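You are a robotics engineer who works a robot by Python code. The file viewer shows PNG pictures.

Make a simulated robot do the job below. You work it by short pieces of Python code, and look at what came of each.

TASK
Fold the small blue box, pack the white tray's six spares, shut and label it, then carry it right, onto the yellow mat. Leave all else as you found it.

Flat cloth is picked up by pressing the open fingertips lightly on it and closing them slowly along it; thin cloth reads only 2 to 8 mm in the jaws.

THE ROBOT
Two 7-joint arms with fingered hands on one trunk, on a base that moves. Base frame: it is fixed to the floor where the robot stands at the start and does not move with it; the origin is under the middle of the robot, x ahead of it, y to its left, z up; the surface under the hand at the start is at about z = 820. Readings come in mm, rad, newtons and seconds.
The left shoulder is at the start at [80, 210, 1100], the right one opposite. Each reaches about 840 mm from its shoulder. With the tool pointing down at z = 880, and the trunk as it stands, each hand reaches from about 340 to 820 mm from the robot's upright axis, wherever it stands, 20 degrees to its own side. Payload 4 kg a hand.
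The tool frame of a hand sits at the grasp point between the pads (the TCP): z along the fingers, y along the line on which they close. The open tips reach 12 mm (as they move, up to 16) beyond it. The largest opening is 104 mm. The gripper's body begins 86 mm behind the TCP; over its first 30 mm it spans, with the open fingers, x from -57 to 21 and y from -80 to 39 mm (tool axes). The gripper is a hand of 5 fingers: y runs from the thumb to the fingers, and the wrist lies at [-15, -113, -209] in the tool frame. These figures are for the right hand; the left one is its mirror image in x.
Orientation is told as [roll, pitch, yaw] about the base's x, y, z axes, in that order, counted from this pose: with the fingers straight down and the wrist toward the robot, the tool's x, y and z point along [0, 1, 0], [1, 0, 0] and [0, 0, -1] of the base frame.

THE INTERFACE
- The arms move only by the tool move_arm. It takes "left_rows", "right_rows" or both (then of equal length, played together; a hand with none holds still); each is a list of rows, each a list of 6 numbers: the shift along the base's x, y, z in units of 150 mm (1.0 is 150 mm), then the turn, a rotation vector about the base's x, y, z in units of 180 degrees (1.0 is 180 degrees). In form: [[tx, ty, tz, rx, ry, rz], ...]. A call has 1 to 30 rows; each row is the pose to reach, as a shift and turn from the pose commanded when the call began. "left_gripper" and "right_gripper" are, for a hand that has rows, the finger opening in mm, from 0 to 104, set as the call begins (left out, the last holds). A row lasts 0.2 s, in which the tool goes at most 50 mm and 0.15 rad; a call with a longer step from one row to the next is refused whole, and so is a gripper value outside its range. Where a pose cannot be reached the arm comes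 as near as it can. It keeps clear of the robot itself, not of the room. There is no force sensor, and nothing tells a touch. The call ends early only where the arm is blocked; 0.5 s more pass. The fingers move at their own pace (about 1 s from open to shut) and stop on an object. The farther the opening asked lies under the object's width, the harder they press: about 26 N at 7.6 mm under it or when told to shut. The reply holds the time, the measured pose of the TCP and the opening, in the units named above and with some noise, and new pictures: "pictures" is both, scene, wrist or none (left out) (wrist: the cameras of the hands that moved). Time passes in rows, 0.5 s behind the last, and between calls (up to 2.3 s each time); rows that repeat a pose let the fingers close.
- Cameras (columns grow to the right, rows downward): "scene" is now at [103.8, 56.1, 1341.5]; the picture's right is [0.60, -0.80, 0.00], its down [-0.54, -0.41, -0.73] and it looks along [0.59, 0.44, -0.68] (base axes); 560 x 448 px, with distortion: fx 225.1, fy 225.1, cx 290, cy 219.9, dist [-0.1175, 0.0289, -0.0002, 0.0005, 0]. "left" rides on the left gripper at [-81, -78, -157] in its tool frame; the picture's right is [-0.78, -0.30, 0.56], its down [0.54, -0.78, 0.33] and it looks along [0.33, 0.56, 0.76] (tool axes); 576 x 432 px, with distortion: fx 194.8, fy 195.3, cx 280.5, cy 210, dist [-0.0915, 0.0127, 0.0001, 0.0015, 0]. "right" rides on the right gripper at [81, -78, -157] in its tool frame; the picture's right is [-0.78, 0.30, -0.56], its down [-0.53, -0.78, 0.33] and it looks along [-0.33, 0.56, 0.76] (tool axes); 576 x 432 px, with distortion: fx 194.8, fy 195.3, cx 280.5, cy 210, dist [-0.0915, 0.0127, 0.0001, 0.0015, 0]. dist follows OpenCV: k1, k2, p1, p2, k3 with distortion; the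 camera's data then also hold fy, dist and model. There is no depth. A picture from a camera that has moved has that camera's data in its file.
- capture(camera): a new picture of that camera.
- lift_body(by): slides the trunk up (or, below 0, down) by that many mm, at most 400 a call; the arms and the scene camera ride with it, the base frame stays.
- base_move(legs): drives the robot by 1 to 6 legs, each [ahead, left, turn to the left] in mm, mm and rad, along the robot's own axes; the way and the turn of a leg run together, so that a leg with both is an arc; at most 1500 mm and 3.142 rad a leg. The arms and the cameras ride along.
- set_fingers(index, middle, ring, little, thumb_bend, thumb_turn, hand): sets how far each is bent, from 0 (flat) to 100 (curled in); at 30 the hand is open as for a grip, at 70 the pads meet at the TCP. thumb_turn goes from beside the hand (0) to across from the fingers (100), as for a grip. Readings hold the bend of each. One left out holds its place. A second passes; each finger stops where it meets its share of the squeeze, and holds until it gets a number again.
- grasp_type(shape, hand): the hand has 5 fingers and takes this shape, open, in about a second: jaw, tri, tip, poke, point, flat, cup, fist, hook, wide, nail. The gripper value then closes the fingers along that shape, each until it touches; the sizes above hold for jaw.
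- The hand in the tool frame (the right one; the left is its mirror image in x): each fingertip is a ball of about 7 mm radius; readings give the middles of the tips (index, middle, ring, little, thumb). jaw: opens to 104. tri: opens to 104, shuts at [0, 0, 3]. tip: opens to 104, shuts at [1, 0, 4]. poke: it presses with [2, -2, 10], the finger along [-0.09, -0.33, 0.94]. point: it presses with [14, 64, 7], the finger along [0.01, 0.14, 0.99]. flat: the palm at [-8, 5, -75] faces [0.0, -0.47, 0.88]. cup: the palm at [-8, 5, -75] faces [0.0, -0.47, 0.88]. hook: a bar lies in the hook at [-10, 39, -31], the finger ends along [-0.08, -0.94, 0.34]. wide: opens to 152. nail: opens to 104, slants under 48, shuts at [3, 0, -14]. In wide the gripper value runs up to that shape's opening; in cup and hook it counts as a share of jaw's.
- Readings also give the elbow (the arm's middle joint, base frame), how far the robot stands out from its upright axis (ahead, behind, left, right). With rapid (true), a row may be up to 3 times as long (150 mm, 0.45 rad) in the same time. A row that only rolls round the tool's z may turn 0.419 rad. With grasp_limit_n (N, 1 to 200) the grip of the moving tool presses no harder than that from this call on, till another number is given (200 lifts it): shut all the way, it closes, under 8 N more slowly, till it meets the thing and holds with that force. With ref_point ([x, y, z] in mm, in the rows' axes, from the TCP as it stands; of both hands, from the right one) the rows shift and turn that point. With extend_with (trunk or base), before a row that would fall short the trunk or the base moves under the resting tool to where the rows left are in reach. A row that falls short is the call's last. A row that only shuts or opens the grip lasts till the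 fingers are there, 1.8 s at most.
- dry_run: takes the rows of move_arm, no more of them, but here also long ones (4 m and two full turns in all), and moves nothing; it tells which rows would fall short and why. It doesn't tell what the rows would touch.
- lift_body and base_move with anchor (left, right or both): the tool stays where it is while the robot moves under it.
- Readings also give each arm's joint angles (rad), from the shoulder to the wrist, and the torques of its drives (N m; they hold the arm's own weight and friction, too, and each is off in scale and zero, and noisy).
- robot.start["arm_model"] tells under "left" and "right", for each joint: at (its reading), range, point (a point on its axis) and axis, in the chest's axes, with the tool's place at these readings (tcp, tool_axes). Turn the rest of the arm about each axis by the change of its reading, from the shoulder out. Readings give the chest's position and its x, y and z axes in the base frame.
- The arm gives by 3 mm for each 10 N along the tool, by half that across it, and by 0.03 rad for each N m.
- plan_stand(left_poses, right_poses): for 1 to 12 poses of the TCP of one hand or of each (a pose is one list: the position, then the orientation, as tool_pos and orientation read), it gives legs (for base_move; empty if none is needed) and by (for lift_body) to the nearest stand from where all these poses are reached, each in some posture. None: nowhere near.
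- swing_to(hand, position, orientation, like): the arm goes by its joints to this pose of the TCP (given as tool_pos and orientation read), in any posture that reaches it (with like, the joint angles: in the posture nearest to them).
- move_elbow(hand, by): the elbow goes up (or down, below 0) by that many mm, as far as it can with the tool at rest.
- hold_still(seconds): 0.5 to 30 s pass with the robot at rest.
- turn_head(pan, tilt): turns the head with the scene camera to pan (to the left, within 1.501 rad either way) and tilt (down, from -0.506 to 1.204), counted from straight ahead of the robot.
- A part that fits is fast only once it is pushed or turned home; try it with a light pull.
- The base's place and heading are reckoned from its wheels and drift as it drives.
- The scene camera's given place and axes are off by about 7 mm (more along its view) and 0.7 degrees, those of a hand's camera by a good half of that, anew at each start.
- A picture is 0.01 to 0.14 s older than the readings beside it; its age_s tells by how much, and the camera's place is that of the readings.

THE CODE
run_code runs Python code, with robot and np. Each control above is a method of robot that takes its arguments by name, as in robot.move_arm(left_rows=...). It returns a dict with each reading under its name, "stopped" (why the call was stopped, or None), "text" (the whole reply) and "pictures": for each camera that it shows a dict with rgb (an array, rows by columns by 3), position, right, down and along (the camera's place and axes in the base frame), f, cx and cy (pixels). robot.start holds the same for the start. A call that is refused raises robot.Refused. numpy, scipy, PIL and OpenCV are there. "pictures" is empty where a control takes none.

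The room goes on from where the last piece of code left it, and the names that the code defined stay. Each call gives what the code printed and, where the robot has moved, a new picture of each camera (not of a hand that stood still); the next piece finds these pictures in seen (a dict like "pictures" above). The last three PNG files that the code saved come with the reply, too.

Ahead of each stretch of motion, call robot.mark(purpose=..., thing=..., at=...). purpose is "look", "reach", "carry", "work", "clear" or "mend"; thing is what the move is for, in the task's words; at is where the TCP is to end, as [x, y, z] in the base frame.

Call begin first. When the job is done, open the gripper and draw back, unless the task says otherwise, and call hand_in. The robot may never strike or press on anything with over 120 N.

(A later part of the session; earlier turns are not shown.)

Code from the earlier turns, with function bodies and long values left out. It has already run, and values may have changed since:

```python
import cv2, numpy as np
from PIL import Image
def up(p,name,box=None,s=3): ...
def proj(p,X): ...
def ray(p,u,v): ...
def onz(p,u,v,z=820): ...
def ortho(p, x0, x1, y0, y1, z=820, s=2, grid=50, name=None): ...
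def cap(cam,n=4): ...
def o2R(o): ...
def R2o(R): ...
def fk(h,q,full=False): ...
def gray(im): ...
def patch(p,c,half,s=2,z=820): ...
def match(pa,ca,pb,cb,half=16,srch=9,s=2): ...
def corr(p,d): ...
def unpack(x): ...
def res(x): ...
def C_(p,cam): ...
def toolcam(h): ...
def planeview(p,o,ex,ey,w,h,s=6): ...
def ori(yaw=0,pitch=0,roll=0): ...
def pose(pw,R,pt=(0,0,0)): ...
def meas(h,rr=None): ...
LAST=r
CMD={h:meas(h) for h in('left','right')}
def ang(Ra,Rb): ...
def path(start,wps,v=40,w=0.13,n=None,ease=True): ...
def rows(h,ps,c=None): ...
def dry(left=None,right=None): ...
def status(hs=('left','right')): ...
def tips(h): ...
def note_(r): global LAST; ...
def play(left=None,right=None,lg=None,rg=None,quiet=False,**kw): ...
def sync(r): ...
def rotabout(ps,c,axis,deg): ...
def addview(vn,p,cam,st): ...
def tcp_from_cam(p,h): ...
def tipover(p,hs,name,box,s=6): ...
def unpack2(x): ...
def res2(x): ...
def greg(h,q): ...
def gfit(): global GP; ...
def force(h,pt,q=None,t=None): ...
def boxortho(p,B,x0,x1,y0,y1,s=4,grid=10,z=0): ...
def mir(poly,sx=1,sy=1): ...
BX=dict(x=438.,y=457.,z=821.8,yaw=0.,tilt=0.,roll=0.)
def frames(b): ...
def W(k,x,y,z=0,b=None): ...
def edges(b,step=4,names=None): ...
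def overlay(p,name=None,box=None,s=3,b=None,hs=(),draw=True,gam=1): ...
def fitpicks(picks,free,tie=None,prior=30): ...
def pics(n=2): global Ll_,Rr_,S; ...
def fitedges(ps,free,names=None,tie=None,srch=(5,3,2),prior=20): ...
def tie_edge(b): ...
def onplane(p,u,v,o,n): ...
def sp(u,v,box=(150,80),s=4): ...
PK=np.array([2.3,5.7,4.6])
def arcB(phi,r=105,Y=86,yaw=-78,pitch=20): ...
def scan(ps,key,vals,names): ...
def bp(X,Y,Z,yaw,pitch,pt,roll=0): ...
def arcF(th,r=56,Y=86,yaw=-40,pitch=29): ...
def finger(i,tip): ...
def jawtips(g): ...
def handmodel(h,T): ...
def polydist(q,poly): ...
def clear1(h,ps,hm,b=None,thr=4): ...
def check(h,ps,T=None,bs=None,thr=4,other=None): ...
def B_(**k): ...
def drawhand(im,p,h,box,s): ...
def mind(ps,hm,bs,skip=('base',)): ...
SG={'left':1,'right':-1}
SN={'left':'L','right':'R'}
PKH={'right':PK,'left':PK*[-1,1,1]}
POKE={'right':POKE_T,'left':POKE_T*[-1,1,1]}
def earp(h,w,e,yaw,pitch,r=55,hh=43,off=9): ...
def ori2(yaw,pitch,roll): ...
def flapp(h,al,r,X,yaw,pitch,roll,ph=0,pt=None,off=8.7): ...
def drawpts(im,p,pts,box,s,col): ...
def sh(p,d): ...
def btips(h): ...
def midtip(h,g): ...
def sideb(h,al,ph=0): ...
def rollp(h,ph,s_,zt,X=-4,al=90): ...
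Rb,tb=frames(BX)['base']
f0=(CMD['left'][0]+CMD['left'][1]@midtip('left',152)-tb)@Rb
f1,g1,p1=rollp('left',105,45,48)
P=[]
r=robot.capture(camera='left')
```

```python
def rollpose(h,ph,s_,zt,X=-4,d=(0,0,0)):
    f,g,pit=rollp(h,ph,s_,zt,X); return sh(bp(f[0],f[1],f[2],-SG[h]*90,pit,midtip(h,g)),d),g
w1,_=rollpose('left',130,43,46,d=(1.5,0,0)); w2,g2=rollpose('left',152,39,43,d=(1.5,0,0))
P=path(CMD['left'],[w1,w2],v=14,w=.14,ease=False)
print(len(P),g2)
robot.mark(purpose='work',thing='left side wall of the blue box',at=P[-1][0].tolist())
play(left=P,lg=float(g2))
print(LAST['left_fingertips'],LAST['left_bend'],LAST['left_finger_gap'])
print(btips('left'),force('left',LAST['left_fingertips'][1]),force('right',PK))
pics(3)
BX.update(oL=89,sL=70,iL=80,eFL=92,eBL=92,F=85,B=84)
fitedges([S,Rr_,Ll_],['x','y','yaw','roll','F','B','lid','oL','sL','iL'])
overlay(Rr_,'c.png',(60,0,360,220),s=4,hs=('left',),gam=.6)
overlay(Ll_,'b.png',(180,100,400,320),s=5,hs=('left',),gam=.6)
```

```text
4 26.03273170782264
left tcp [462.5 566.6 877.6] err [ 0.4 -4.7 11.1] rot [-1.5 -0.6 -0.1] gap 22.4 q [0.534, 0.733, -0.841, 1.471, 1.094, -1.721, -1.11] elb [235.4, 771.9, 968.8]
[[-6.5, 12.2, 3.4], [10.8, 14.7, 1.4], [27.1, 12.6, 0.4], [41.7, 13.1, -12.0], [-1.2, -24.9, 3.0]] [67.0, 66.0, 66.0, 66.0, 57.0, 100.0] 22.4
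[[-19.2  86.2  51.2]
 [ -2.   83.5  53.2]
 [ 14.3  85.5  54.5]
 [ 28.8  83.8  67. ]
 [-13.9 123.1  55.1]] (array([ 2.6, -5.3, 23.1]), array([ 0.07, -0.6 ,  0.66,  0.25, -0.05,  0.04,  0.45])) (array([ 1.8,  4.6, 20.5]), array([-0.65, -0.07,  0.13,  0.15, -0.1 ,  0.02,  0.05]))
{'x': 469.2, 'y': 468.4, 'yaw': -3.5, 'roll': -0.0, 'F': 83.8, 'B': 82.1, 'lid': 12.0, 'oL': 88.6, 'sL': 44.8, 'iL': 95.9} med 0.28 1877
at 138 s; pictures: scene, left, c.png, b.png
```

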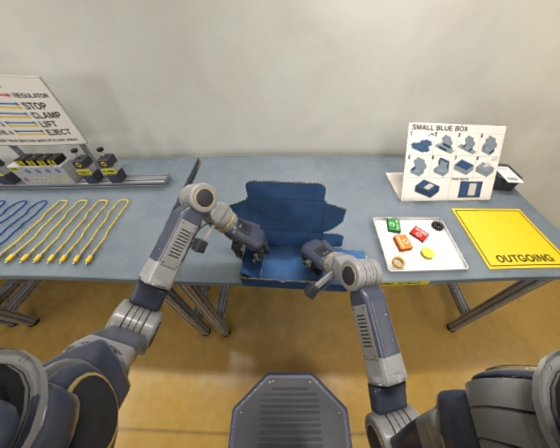

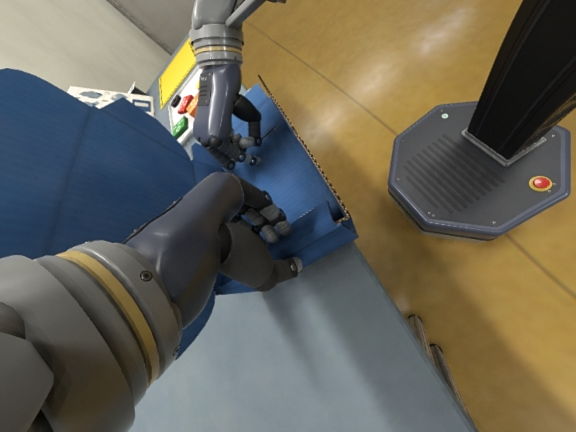

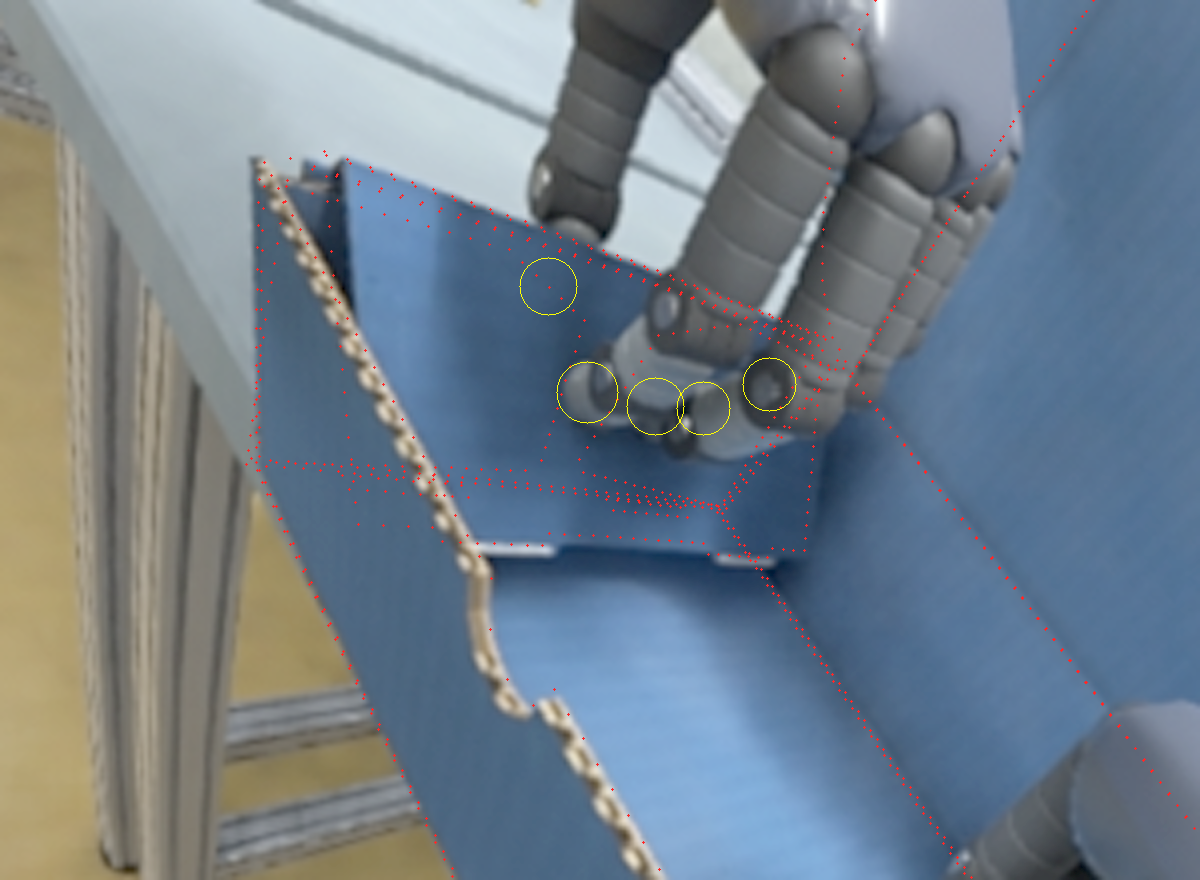

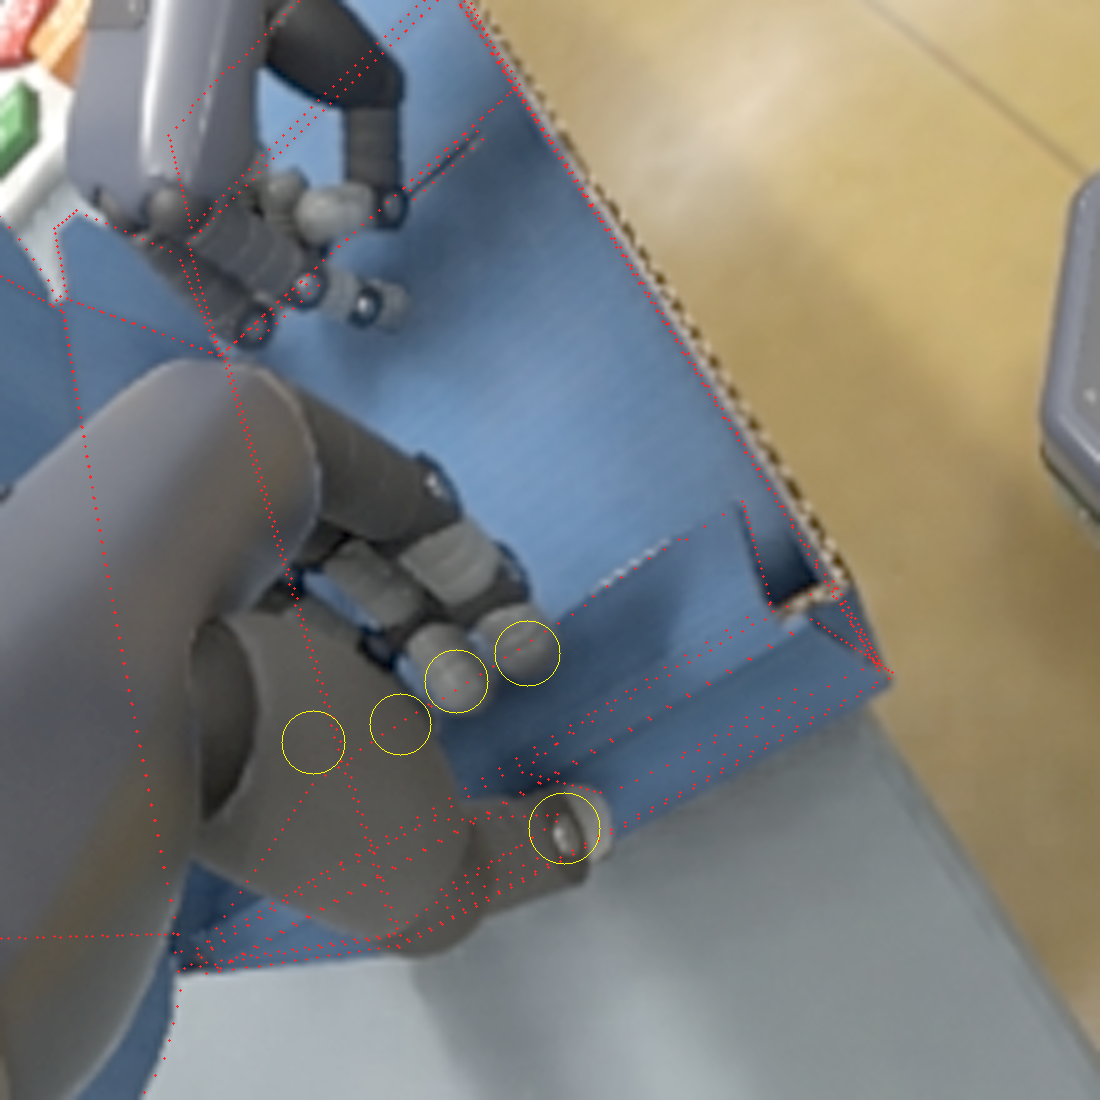

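```python
Rb,tb=frames(BX)['base']
print(((CMD['left'][0]-tb)@Rb).round(1),((meas('left')[0]-tb)@Rb).round(1))
w=bp(-14,113,51,-90,-5,(0,0,0))
P=path(CMD['left'],[w],n=4,ease=False)
robot.mark(purpose='work',thing='left inner wall of the blue box, against the ears',at=P[-1][0].tolist())
play(left=P+[P[-1]]*2,lg=0)
print(LAST['left_fingertips'],LAST['left_bend'],LAST['left_finger_gap'])
print(btips('left'),force('left',(0,0,0)),force('right',PK))
pics(3)
BX.update(oL=90,sL=70,iL=105,eFL=90,eBL=90,F=86,B=85)
fitedges([S,Rr_,Ll_],['x','y','yaw','roll','F','B','lid','oL','sL','iL'])
overlay(Rr_,'c.png',(100,10,300,160),s=6,gam=.6)
overlay(Rr_,'a.png',(100,10,300,160),s=6,gam=.6,draw=False)
overlay(Ll_,'b.png',(200,140,400,320),s=6,gam=.6,draw=False)
```

```text
[-13.3 102.3  44.6] [-12.6  97.6  55.8]
left tcp [461.5 573.3 877.1] err [-0.5 -8.8  4.3] rot [-1.1 -0.1 -0.4] gap 25.6 q [0.557, 0.728, -0.829, 1.464, 1.115, -1.735, -1.138] elb [230.9, 778.2, 969.2]
[[-6.7, 18.4, 5.5], [11.2, 20.8, 4.3], [27.9, 17.0, 1.0], [41.7, 13.1, -12.0], [-1.5, -20.4, 1.6]] [60.0, 59.0, 62.0, 67.0, 59.0, 100.0] 25.6
[[-20.8  86.3  48.5]
 [ -2.9  83.7  49.5]
 [ 13.8  87.1  53.1]
 [ 27.6  90.   66.3]
 [-15.4 124.7  55.1]] (array([  2. , -14.5,  11. ]), array([-0.11, -0.42,  0.64,  0.12, -0.03, -0.01,  0.02])) (array([ 3.7,  6.4, 20.4]), array([-0.78, -0.15,  0.4 ,  0.11, -0.07,  0.03,  0.08]))
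{'x': 467.9, 'y': 468.4, 'yaw': -3.5, 'roll': 0.1, 'F': 83.8, 'B': 81.8, 'lid': 12.1, 'oL': 87.8, 'sL': 41.3, 'iL': 128.1} med 0.31 1884
at 139 s; pictures: scene, left, c.png, a.png, b.png
```

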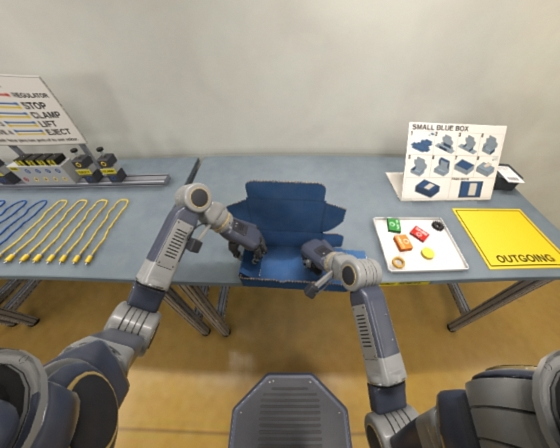

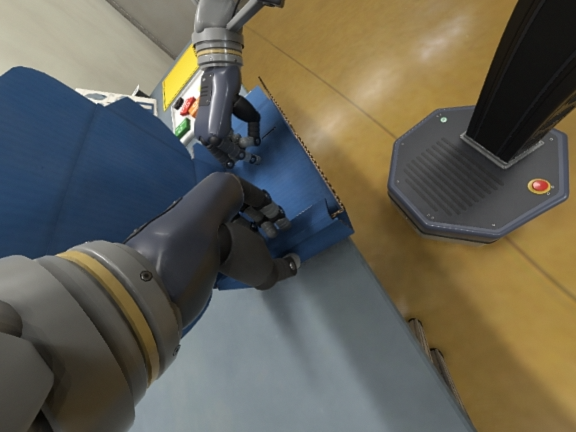

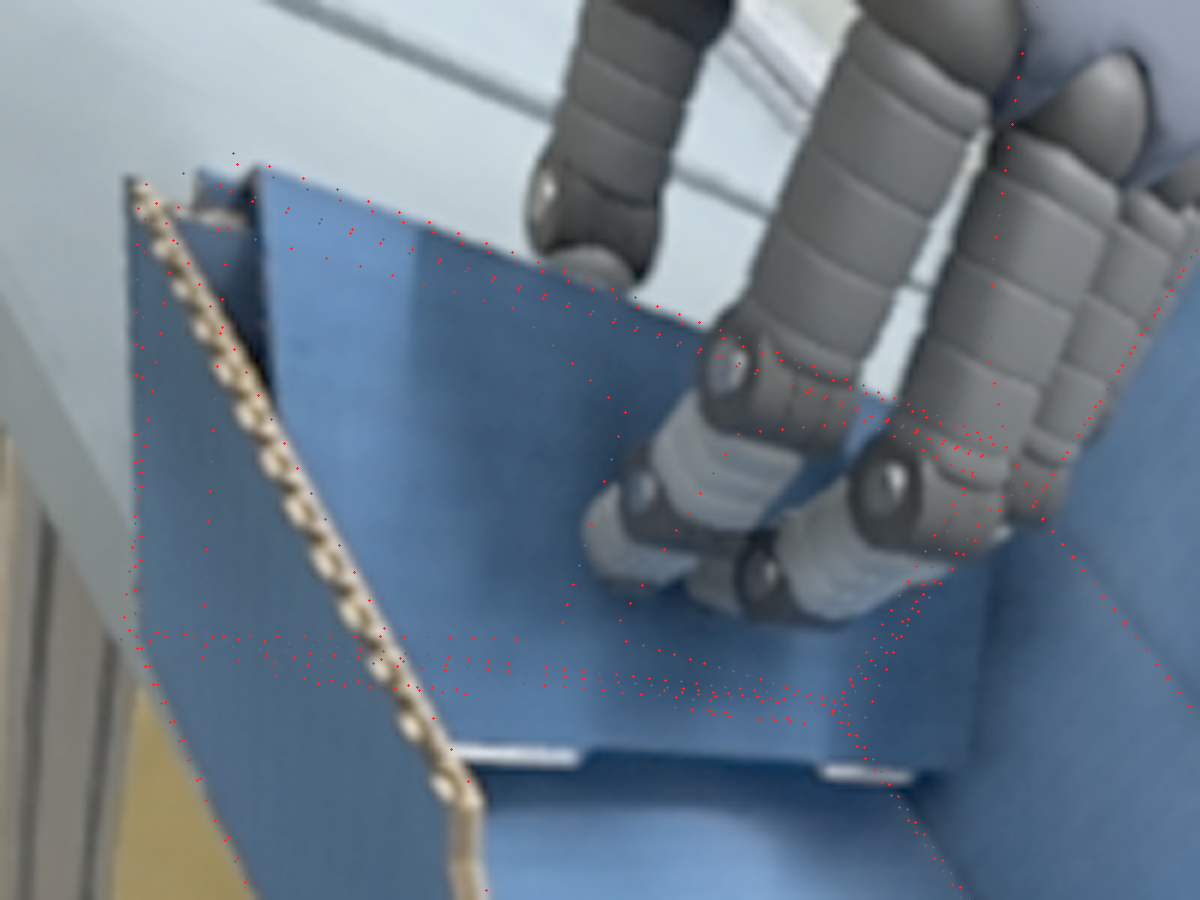

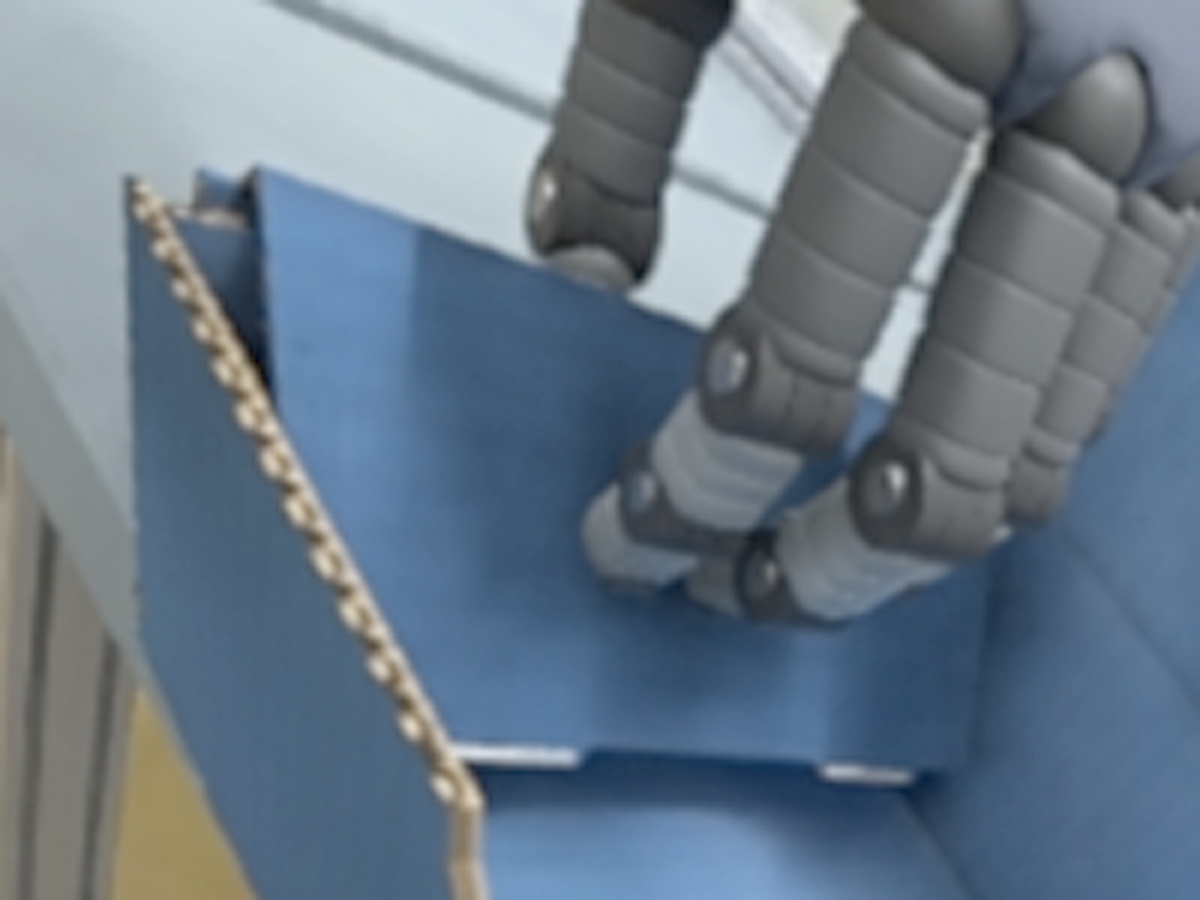

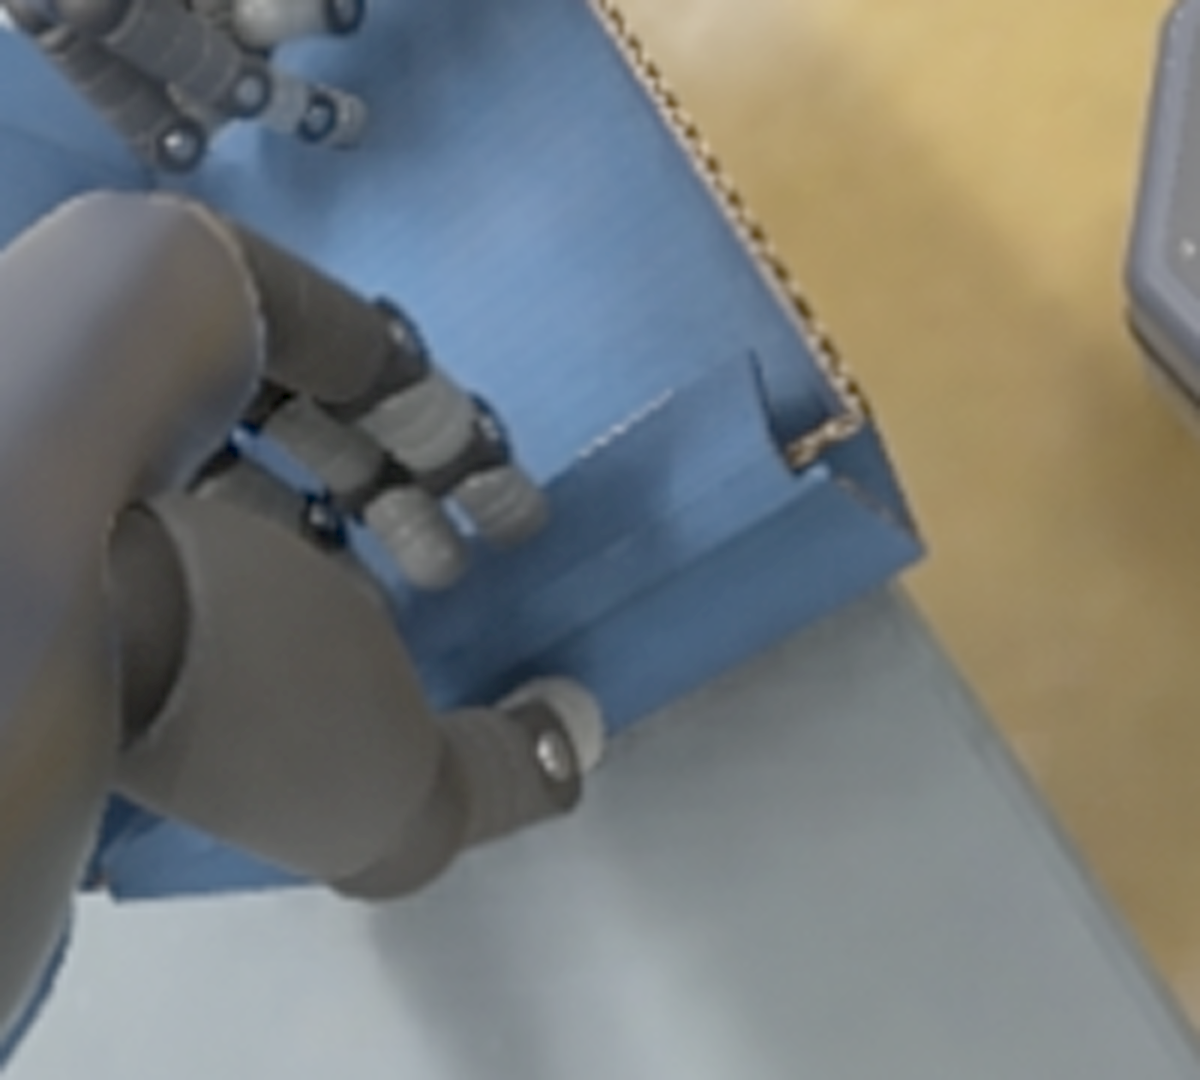

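```python
pics(6)
BX.update(oL=88,sL=45,iL=98,eFL=90,eBL=90)
fitedges([S,Rr_,Ll_],['x','y','yaw','roll','F','B','lid','oL','sL','iL'],srch=(3,2,2))
def two(p,box,s,name,gam=.6,b=None):
    Image.fromarray(np.hstack([overlay(p,None,box,s,gam=gam,draw=False),overlay(p,None,box,s,gam=gam,b=b)])).save(name)
two(Rr_,(115,28,160,78),14,'a.png')
two(Ll_,(315,190,360,240),14,'b.png')
two(S,(228,225,298,295),10,'c.png')
Rb,tb=frames(BX)['base']
for k,pts in (('eFL',[(-140,112.5),(-137,160),(-124,182.5),(-77.5,178.5)]),('eBL',[(140,112.5),(137,160),(124,182.5),(77.5,178.5)]),('sL',[(0,184),(0,191)]),('iL',[(0,257),(40,260)])):
    print(k,[((W(k,*q,-1)-tb)@Rb).round(1).tolist() for q in pts])
```

```text
{'x': 468.0, 'y': 468.5, 'yaw': -3.5, 'roll': 0.2, 'F': 83.7, 'B': 81.5, 'lid': 12.5, 'oL': 88.0, 'sL': 42.4, 'iL': 98.2} med 0.28 1923
eFL [[-81.5, 112.5, 64.3], [-34.0, 112.5, 66.5], [-10.2, 112.5, 56.1], [-9.1, 112.5, 9.4]]
eBL [[84.1, 112.5, 64.0], [36.6, 112.5, 68.1], [12.5, 112.5, 58.6], [9.5, 112.5, 12.0]]
sL [[-0.0, 117.9, 67.5], [-0.0, 113.3, 72.8]]
iL [[-0.0, 69.7, 23.3], [40.0, 67.7, 21.0]]
at 139 s; pictures: a.png, b.png, c.png
```

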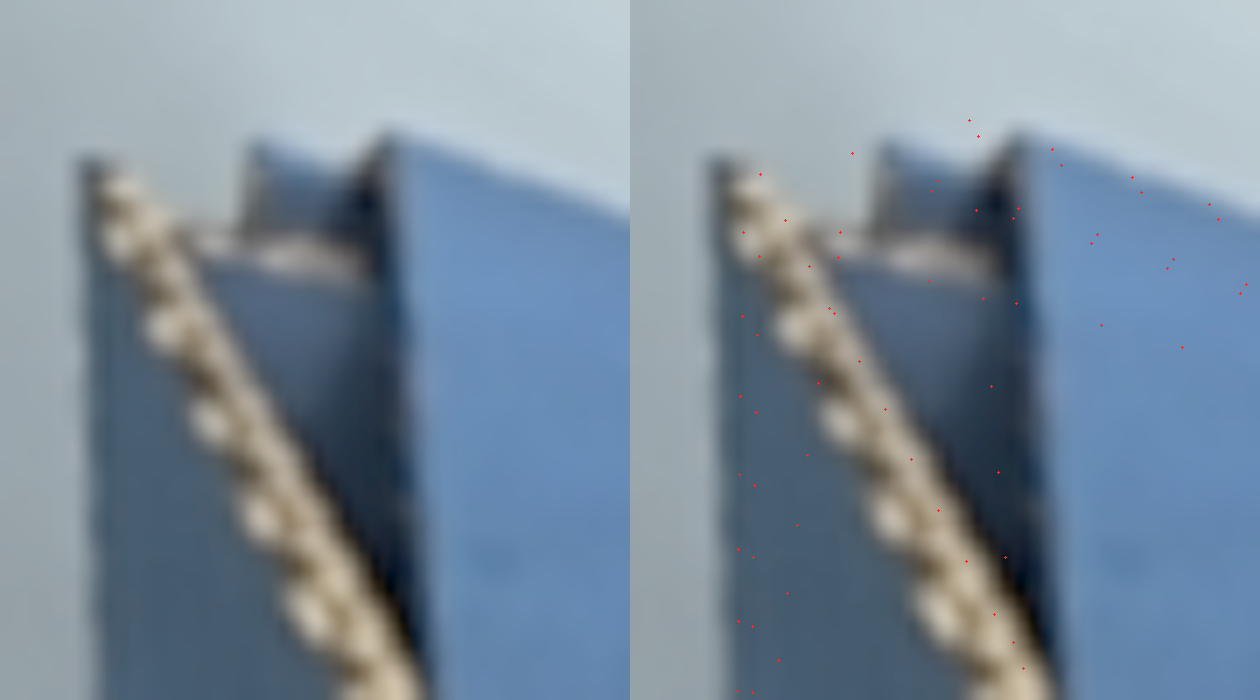

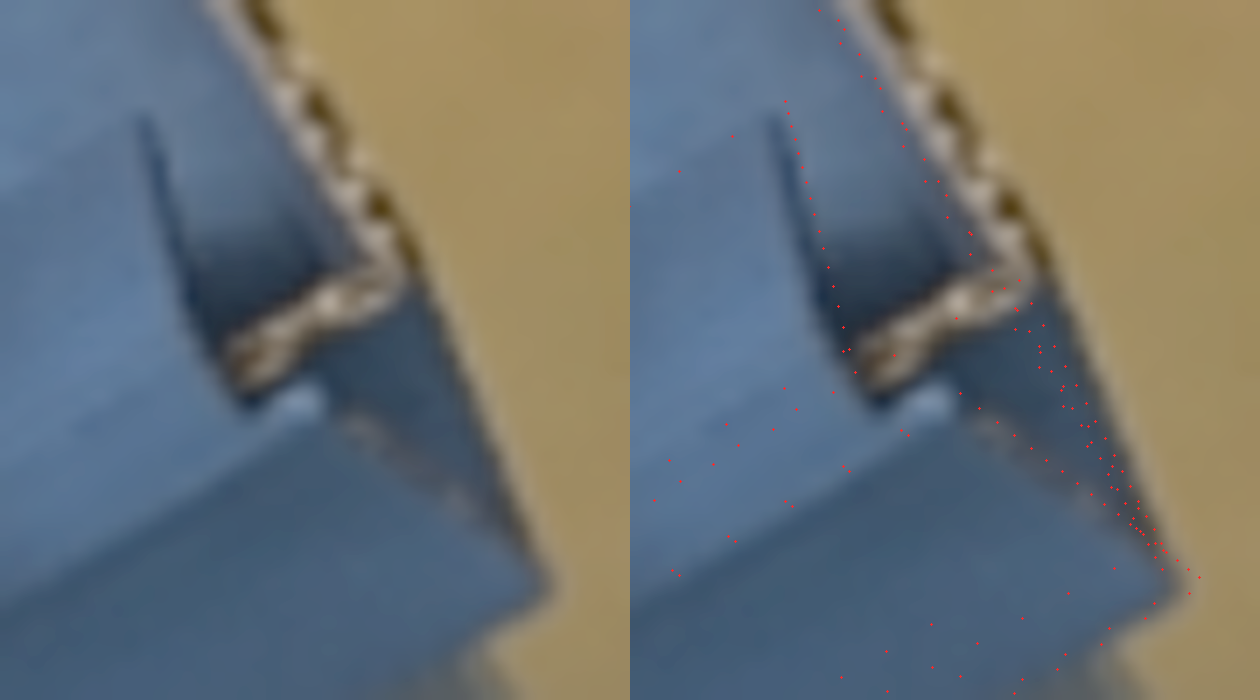

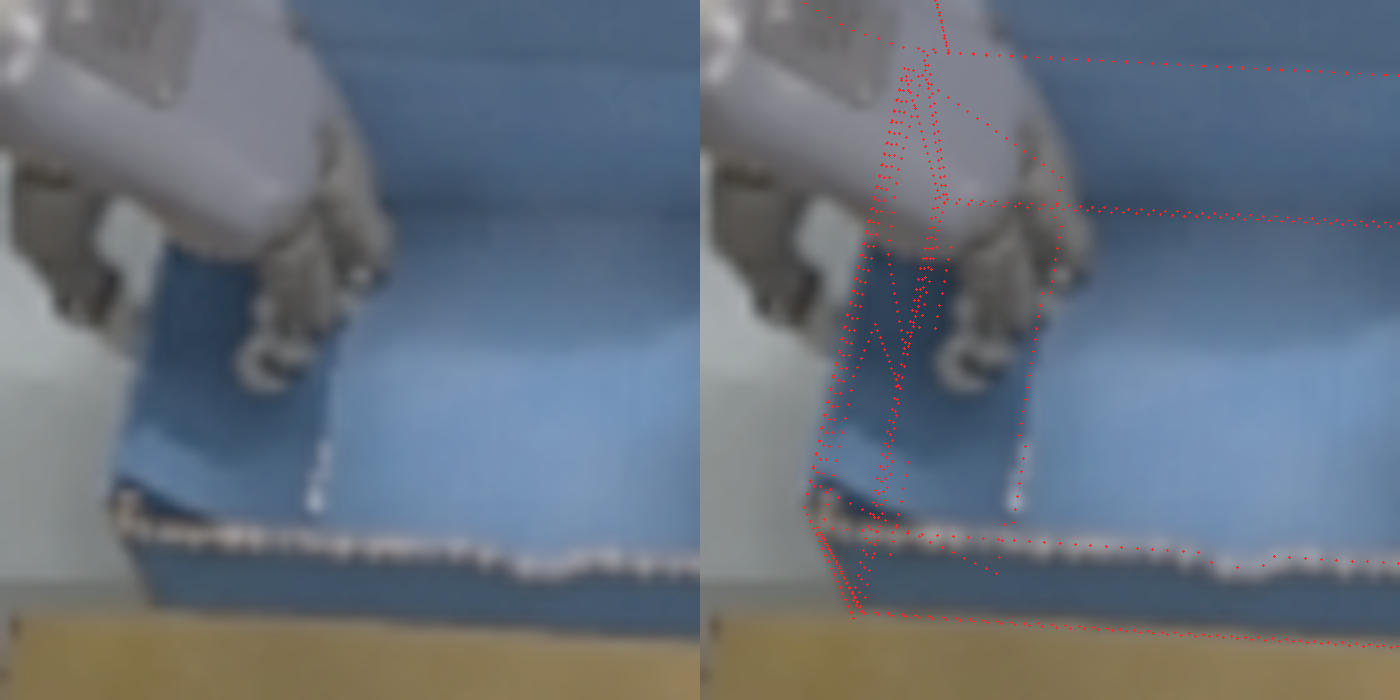

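```python
Rb,tb=frames(BX)['base']
check('left',[meas('left')],thr=15)
fe=[-22,0,25,50,75,100,125,148]; fy=[35,38,42,48,54,58,62,64]; fp_=np.linspace(27,20,8)
be_=[-24,0,25,50,75,100,125,150]; by=[75,75,72,65,55,46,38,34]; bp_=[38,38,34,28,22,20,20,22]; br=np.linspace(61,55,8)
EF=[earp('right','F',e,y,p) for e,y,p in zip(fe,fy,fp_)]
print('front'); check('right',EF,bs=[B_(eFR=max(e,-4)) for e in fe],thr=5,other=([meas('left')],None))
EB=[earp('right','B',e,y,p,r) for e,y,p,r in zip(be_,by,bp_,br)]
print('back'); check('right',EB,bs=[B_(eBR=max(e,-6),eFR=78) for e in be_],thr=5,other=([meas('left')],None))
for p in EF+EB: print(((p[0]+p[1]@PK-tb)@Rb).round(0),end=' ')
print(LAST['right_fingertips'],btips('right'))
```

```text
l 0 {'eFL': ('thTIP', 3.8), 'eBL': ('litTIP', 14.3), 'oL': ('thTIP', -1.1), 'sL': ('thD', 1.4), 'iL': ('idxTIP', -4.0)}
front
r 1 {'eFR': ('idxM', -0.1)}
r 2 {'eFR': ('idxM', -0.6)}
r 3 {'eFR': ('idxM', -1.0)}
r 4 {'eFR': ('idxM', -1.2)}
r 5 {'eFR': ('idxM', -1.3)}
r 6 {'eFR': ('idxM', -1.2)}
r 7 {'F': ('thP', 2.5), 'eFR': ('thP', -3.3)}
back
r 1 {'eBR': ('idxM', -4.3)}
r 2 {'eBR': ('idxM', -2.9)}
r 3 {'eBR': ('idxM', -2.2)}
r 4 {'eBR': ('idxM', -2.0)}
r 5 {'eBR': ('idxM', -1.3)}
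r 6 {'eBR': ('idxM', -0.1)}
r 7 {'eBR': ('idxM', 1.6)}
[-107. -160.   39.] [ -87. -168.   41.] [ -63. -166.   43.] [ -42. -154.   46.] [ -28. -134.   47.] [ -24. -111.   48.] [-30. -88.  47.] [-43. -70.  46.] [ 112. -165.   37.] [  89. -173.   40.] [  63. -170.   44.] [  42. -156.   47.] [  28. -135.   49.] [  24. -111.   50.] [ 31. -87.  49.] [ 47. -69.  47.] [[3.3, -5.0, 0.8], [-9.0, -2.9, -46.5], [-25.2, -7.1, -55.8], [-37.3, -9.0, -61.9], [5.5, -3.1, -40.7]] [[   0.7  -65.1    9.1]
 [   0.5  -81.    55.4]
 [   4.7  -97.9   63.3]
 [   9.1 -109.8   68.6]
 [  -7.   -68.4   49.8]]
at 139 s; pictures: none, as the robot has not moved
```

```python
w=bp(-14,103.5,50,-90,-5,(0,0,0))
robot.mark(purpose='mend',thing='hold the blue box by its left wall, where the inner wall is wedged on the ears',at=w[0].tolist())
play(left=path(CMD['left'],[w],n=2,ease=False),lg=0,grasp_limit_n=16)
print(LAST['left_fingertips'],LAST['left_bend'],LAST['left_finger_gap'])
print(btips('left'),force('left',(0,0,0)),force('right',PK))
EF[-1]=earp('right','F',144,66,20)
t1=[bp(4,-62,45,35,14,PK),bp(-25,-95,95,35,20,PK),bp(-95,-148,92,35,26,PK),bp(-112,-158,60,35,27,PK),EF[0]]
T1=path(CMD['right'],t1,v=38)
check('right',T1,T=POKE['right'],thr=6,other=([meas('left')],None))
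T2=path(T1[-1],EF[1:],v=24)
print(len(T1),len(T2)); dry(right=T1+T2)
```

```text
left tcp [460.8 570.1 875.4] err [ 0.6 -2.4  3.2] rot [-0.7 -0.1  0. ] gap 26.1 q [0.545, 0.724, -0.833, 1.473, 1.101, -1.73, -1.117] elb [228.2, 775.4, 965.0]
[[-5.9, 17.3, 3.6], [11.6, 20.0, 3.5], [28.1, 14.7, -0.2], [41.7, 13.1, -12.0], [0.2, -23.4, 2.9]] [62.0, 61.0, 64.0, 67.0, 58.0, 100.0] 26.1
[[-19.1  84.1  48.4]
 [ -1.6  81.5  48.2]
 [ 14.9  86.5  52.3]
 [ 28.6  87.2  64.2]
 [-13.  124.7  52. ]] (array([ 3.8, -4.7, 11.8]), array([ 0.01, -0.24,  0.59, -0.34,  0.03,  0.01,  0.08])) (array([ 4.4,  4.9, 20.5]), array([ 0.05,  0.4 ,  0.08, -0.  , -0.05, -0.04,  0.02]))
8 8
every row is in reach
right fingertips at the last pose, as now bent (base frame): [[417.0, 388.0, 868.0], [421.0, 369.0, 914.0], [432.0, 356.0, 920.0], [440.0, 347.0, 926.0], [408.0, 378.0, 908.0]]
at 140 s; pictures: scene, left
```

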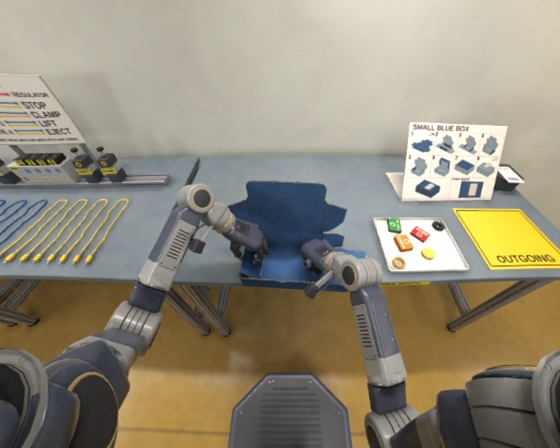

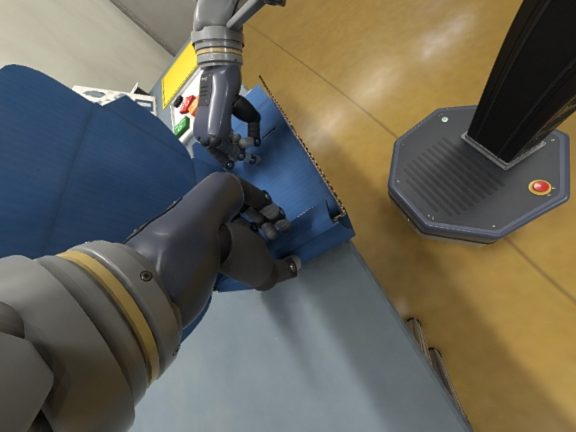

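```python
robot.mark(purpose='reach',thing='right front ear of the blue box',at=T1[-1][0].tolist())
play(right=T1)
print(LAST['right_fingertips'],btips('right')[0],btips('left'),force('left',(0,0,0)))
pics(3)
fitedges([S,Rr_,Ll_],['x','y','yaw','roll','F','B','lid','oL','sL','iL','eFR','eBR','oR','dR'],srch=(4,3,2))
overlay(Rr_,'c.png',s=2,hs=('right',),gam=.7)
overlay(S,'a.png',(190,160,410,320),s=5,hs=('right',))
```

```text
right tcp [346.5 308.8 861.9] err [ 0.1 -0.2  0.6] rot [ 0.1  0.1 -0.1] gap 0.1 q [-0.909, -0.888, 0.581, 2.208, 0.726, -0.323, -0.309] elb [-80.8, 54.4, 1021.2]
[[2.0, 0.6, 3.6], [-9.0, -2.9, -46.5], [-25.2, -7.1, -55.8], [-37.3, -9.0, -61.9], [5.5, -3.1, -40.7]] [-110.7 -163.9   37.9] [[-20.3  83.6  47.8]
 [ -1.8  82.   47.9]
 [ 13.1  85.   50.6]
 [ 27.8  86.   63.7]
 [-14.1 123.9  51.8]] (array([ 2.5, -3.3,  9.2]), array([-0.28, -0.15,  0.38,  0.08, -0.07, -0.01,  0.16]))
{'x': 468.0, 'y': 469.4, 'yaw': -3.7, 'roll': 0.5, 'F': 82.8, 'B': 80.4, 'lid': 13.5, 'oL': 88.2, 'sL': 52.2, 'iL': 89.2, 'eFR': 0.1, 'eBR': -7.2, 'oR': 0.9, 'dR': 1.0} med 0.29 2254
at 143 s; pictures: scene, right, c.png, a.png
```

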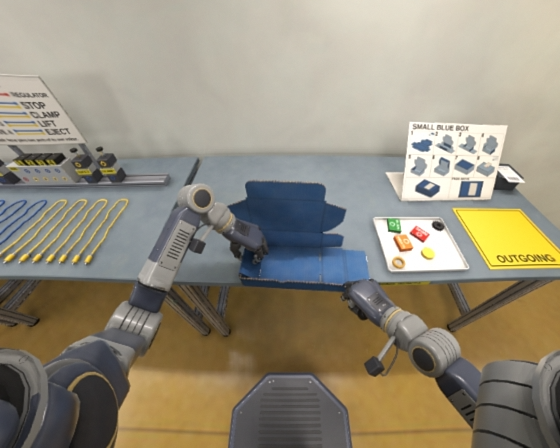

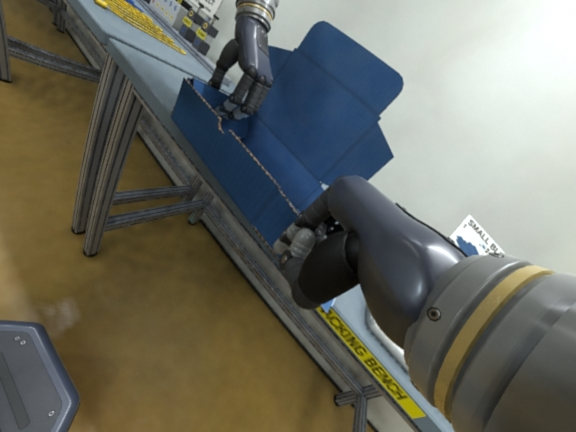

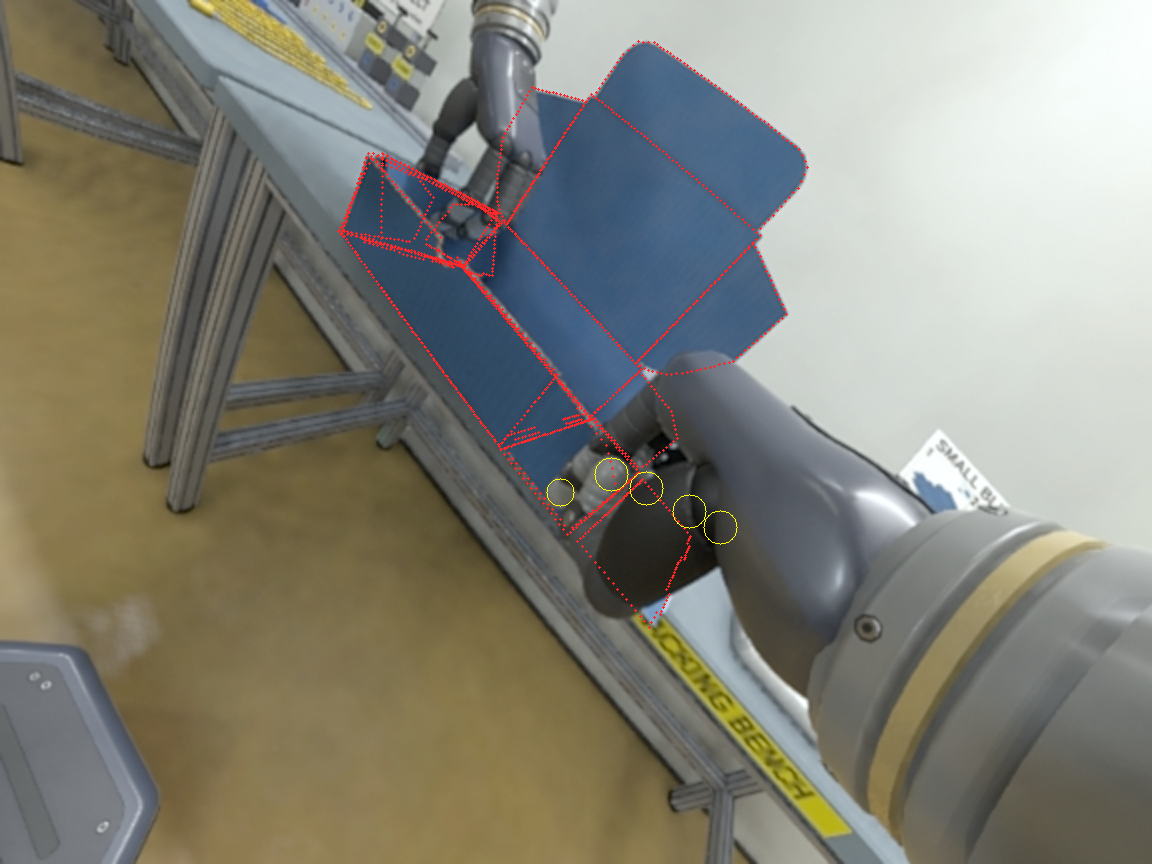

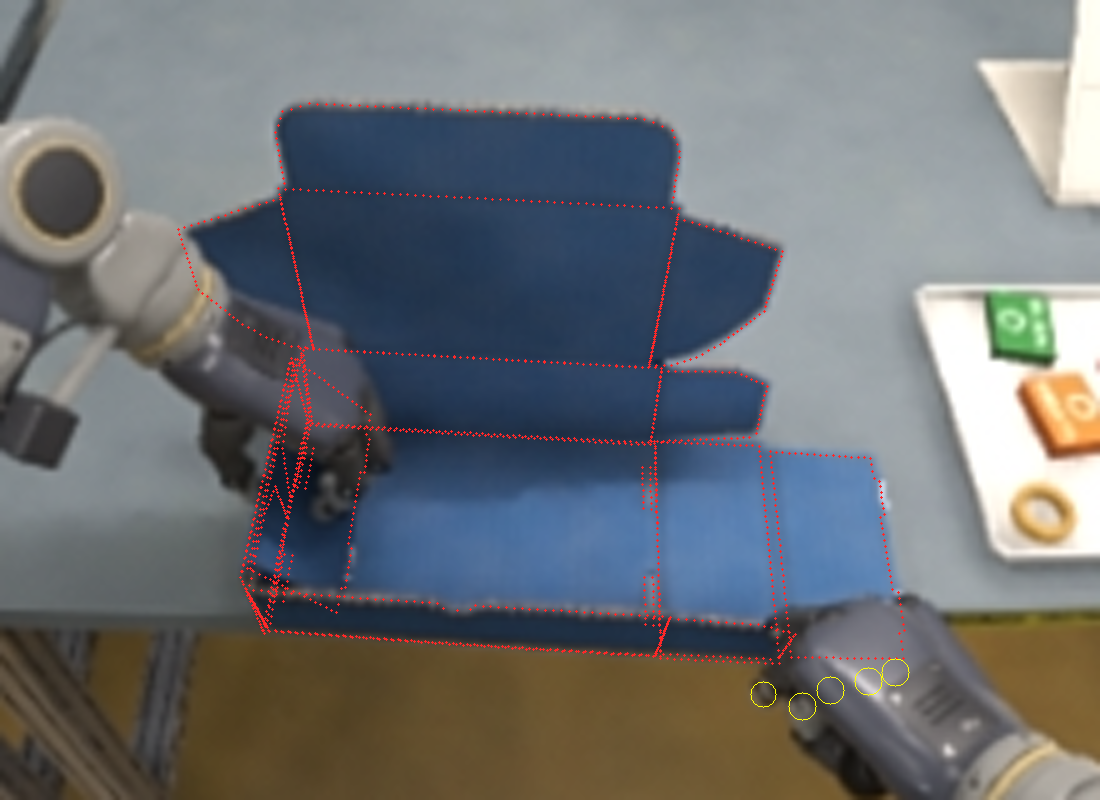

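```python
POKE['right']=np.array(LAST['right_fingertips'],float); PK=POKE['right'][0].copy(); PKH['right']=PK
BX['roll']=0.2
EF=[earp('right','F',e,y,p) for e,y,p in zip(fe,fy,fp_)]; EF[-1]=earp('right','F',146,67,20)
check('right',EF,bs=[B_(eFR=max(e,-4)) for e in fe],thr=0,other=([meas('left')],None))
T2=path(CMD['right'],EF[1:],v=22)
robot.mark(purpose='work',thing='right front ear of the blue box',at=T2[-1][0].tolist())
play(right=T2+[T2[-1]]*10)
print(btips('right')[0],btips('left'),force('left',(0,0,0)),force('right',PK))
pics(2)
BX['eFR']=140
scan([S,Rr_,Ll_],'eFR',np.arange(100,165,1),['eFR'])
fitedges([S,Rr_,Ll_],['x','y','yaw','F','B','lid','oL','sL','iL','eFR'],srch=(4,3,2))
overlay(Rr_,'c.png',s=2,hs=('right',),gam=.7)
overlay(Ll_,'b.png',(180,50,400,270),s=4,hs=('right',),gam=.7)
```

```text
r 1 {'eFR': ('idxM', -8.4)}
r 2 {'eFR': ('idxM', -6.8)}
r 3 {'eFR': ('idxM', -6.2)}
r 4 {'eFR': ('idxM', -5.7)}
r 5 {'eFR': ('idxM', -4.5)}
r 6 {'eFR': ('idxM', -2.2)}
right tcp [419.  397.4 870.4] err [-2.8 -0.8 -0.7] rot [ 0.1  0.4 -0.1] gap 0.1 q [-1.857, -0.52, 1.538, 1.871, 1.162, -1.023, -0.74] elb [104.0, 91.6, 941.8]
[-46.1 -73.   45.8] [[-20.   83.8  46.6]
 [ -1.6  82.3  46.8]
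 [ 13.4  85.3  49.4]
 [ 28.2  86.5  62.5]
 [-13.2 123.7  50.9]] (array([ 2.3, -2.5,  8. ]), array([-0.3 , -0.2 ,  0.51,  0.02, -0.06, -0.01,  0.16])) (array([ 1.7,  0.3, -0.8]), array([-0.14,  0.11,  0.37, -0.27,  0.05, -0.03, -0.01]))
eFR 149.0 1.39
{'x': 469.0, 'y': 468.1, 'yaw': -3.4, 'F': 82.4, 'B': 82.8, 'lid': 11.0, 'oL': 87.4, 'sL': 43.7, 'iL': 99.1, 'eFR': 149.1} med 0.3 2120
at 147 s; pictures: scene, right, c.png, b.png
```

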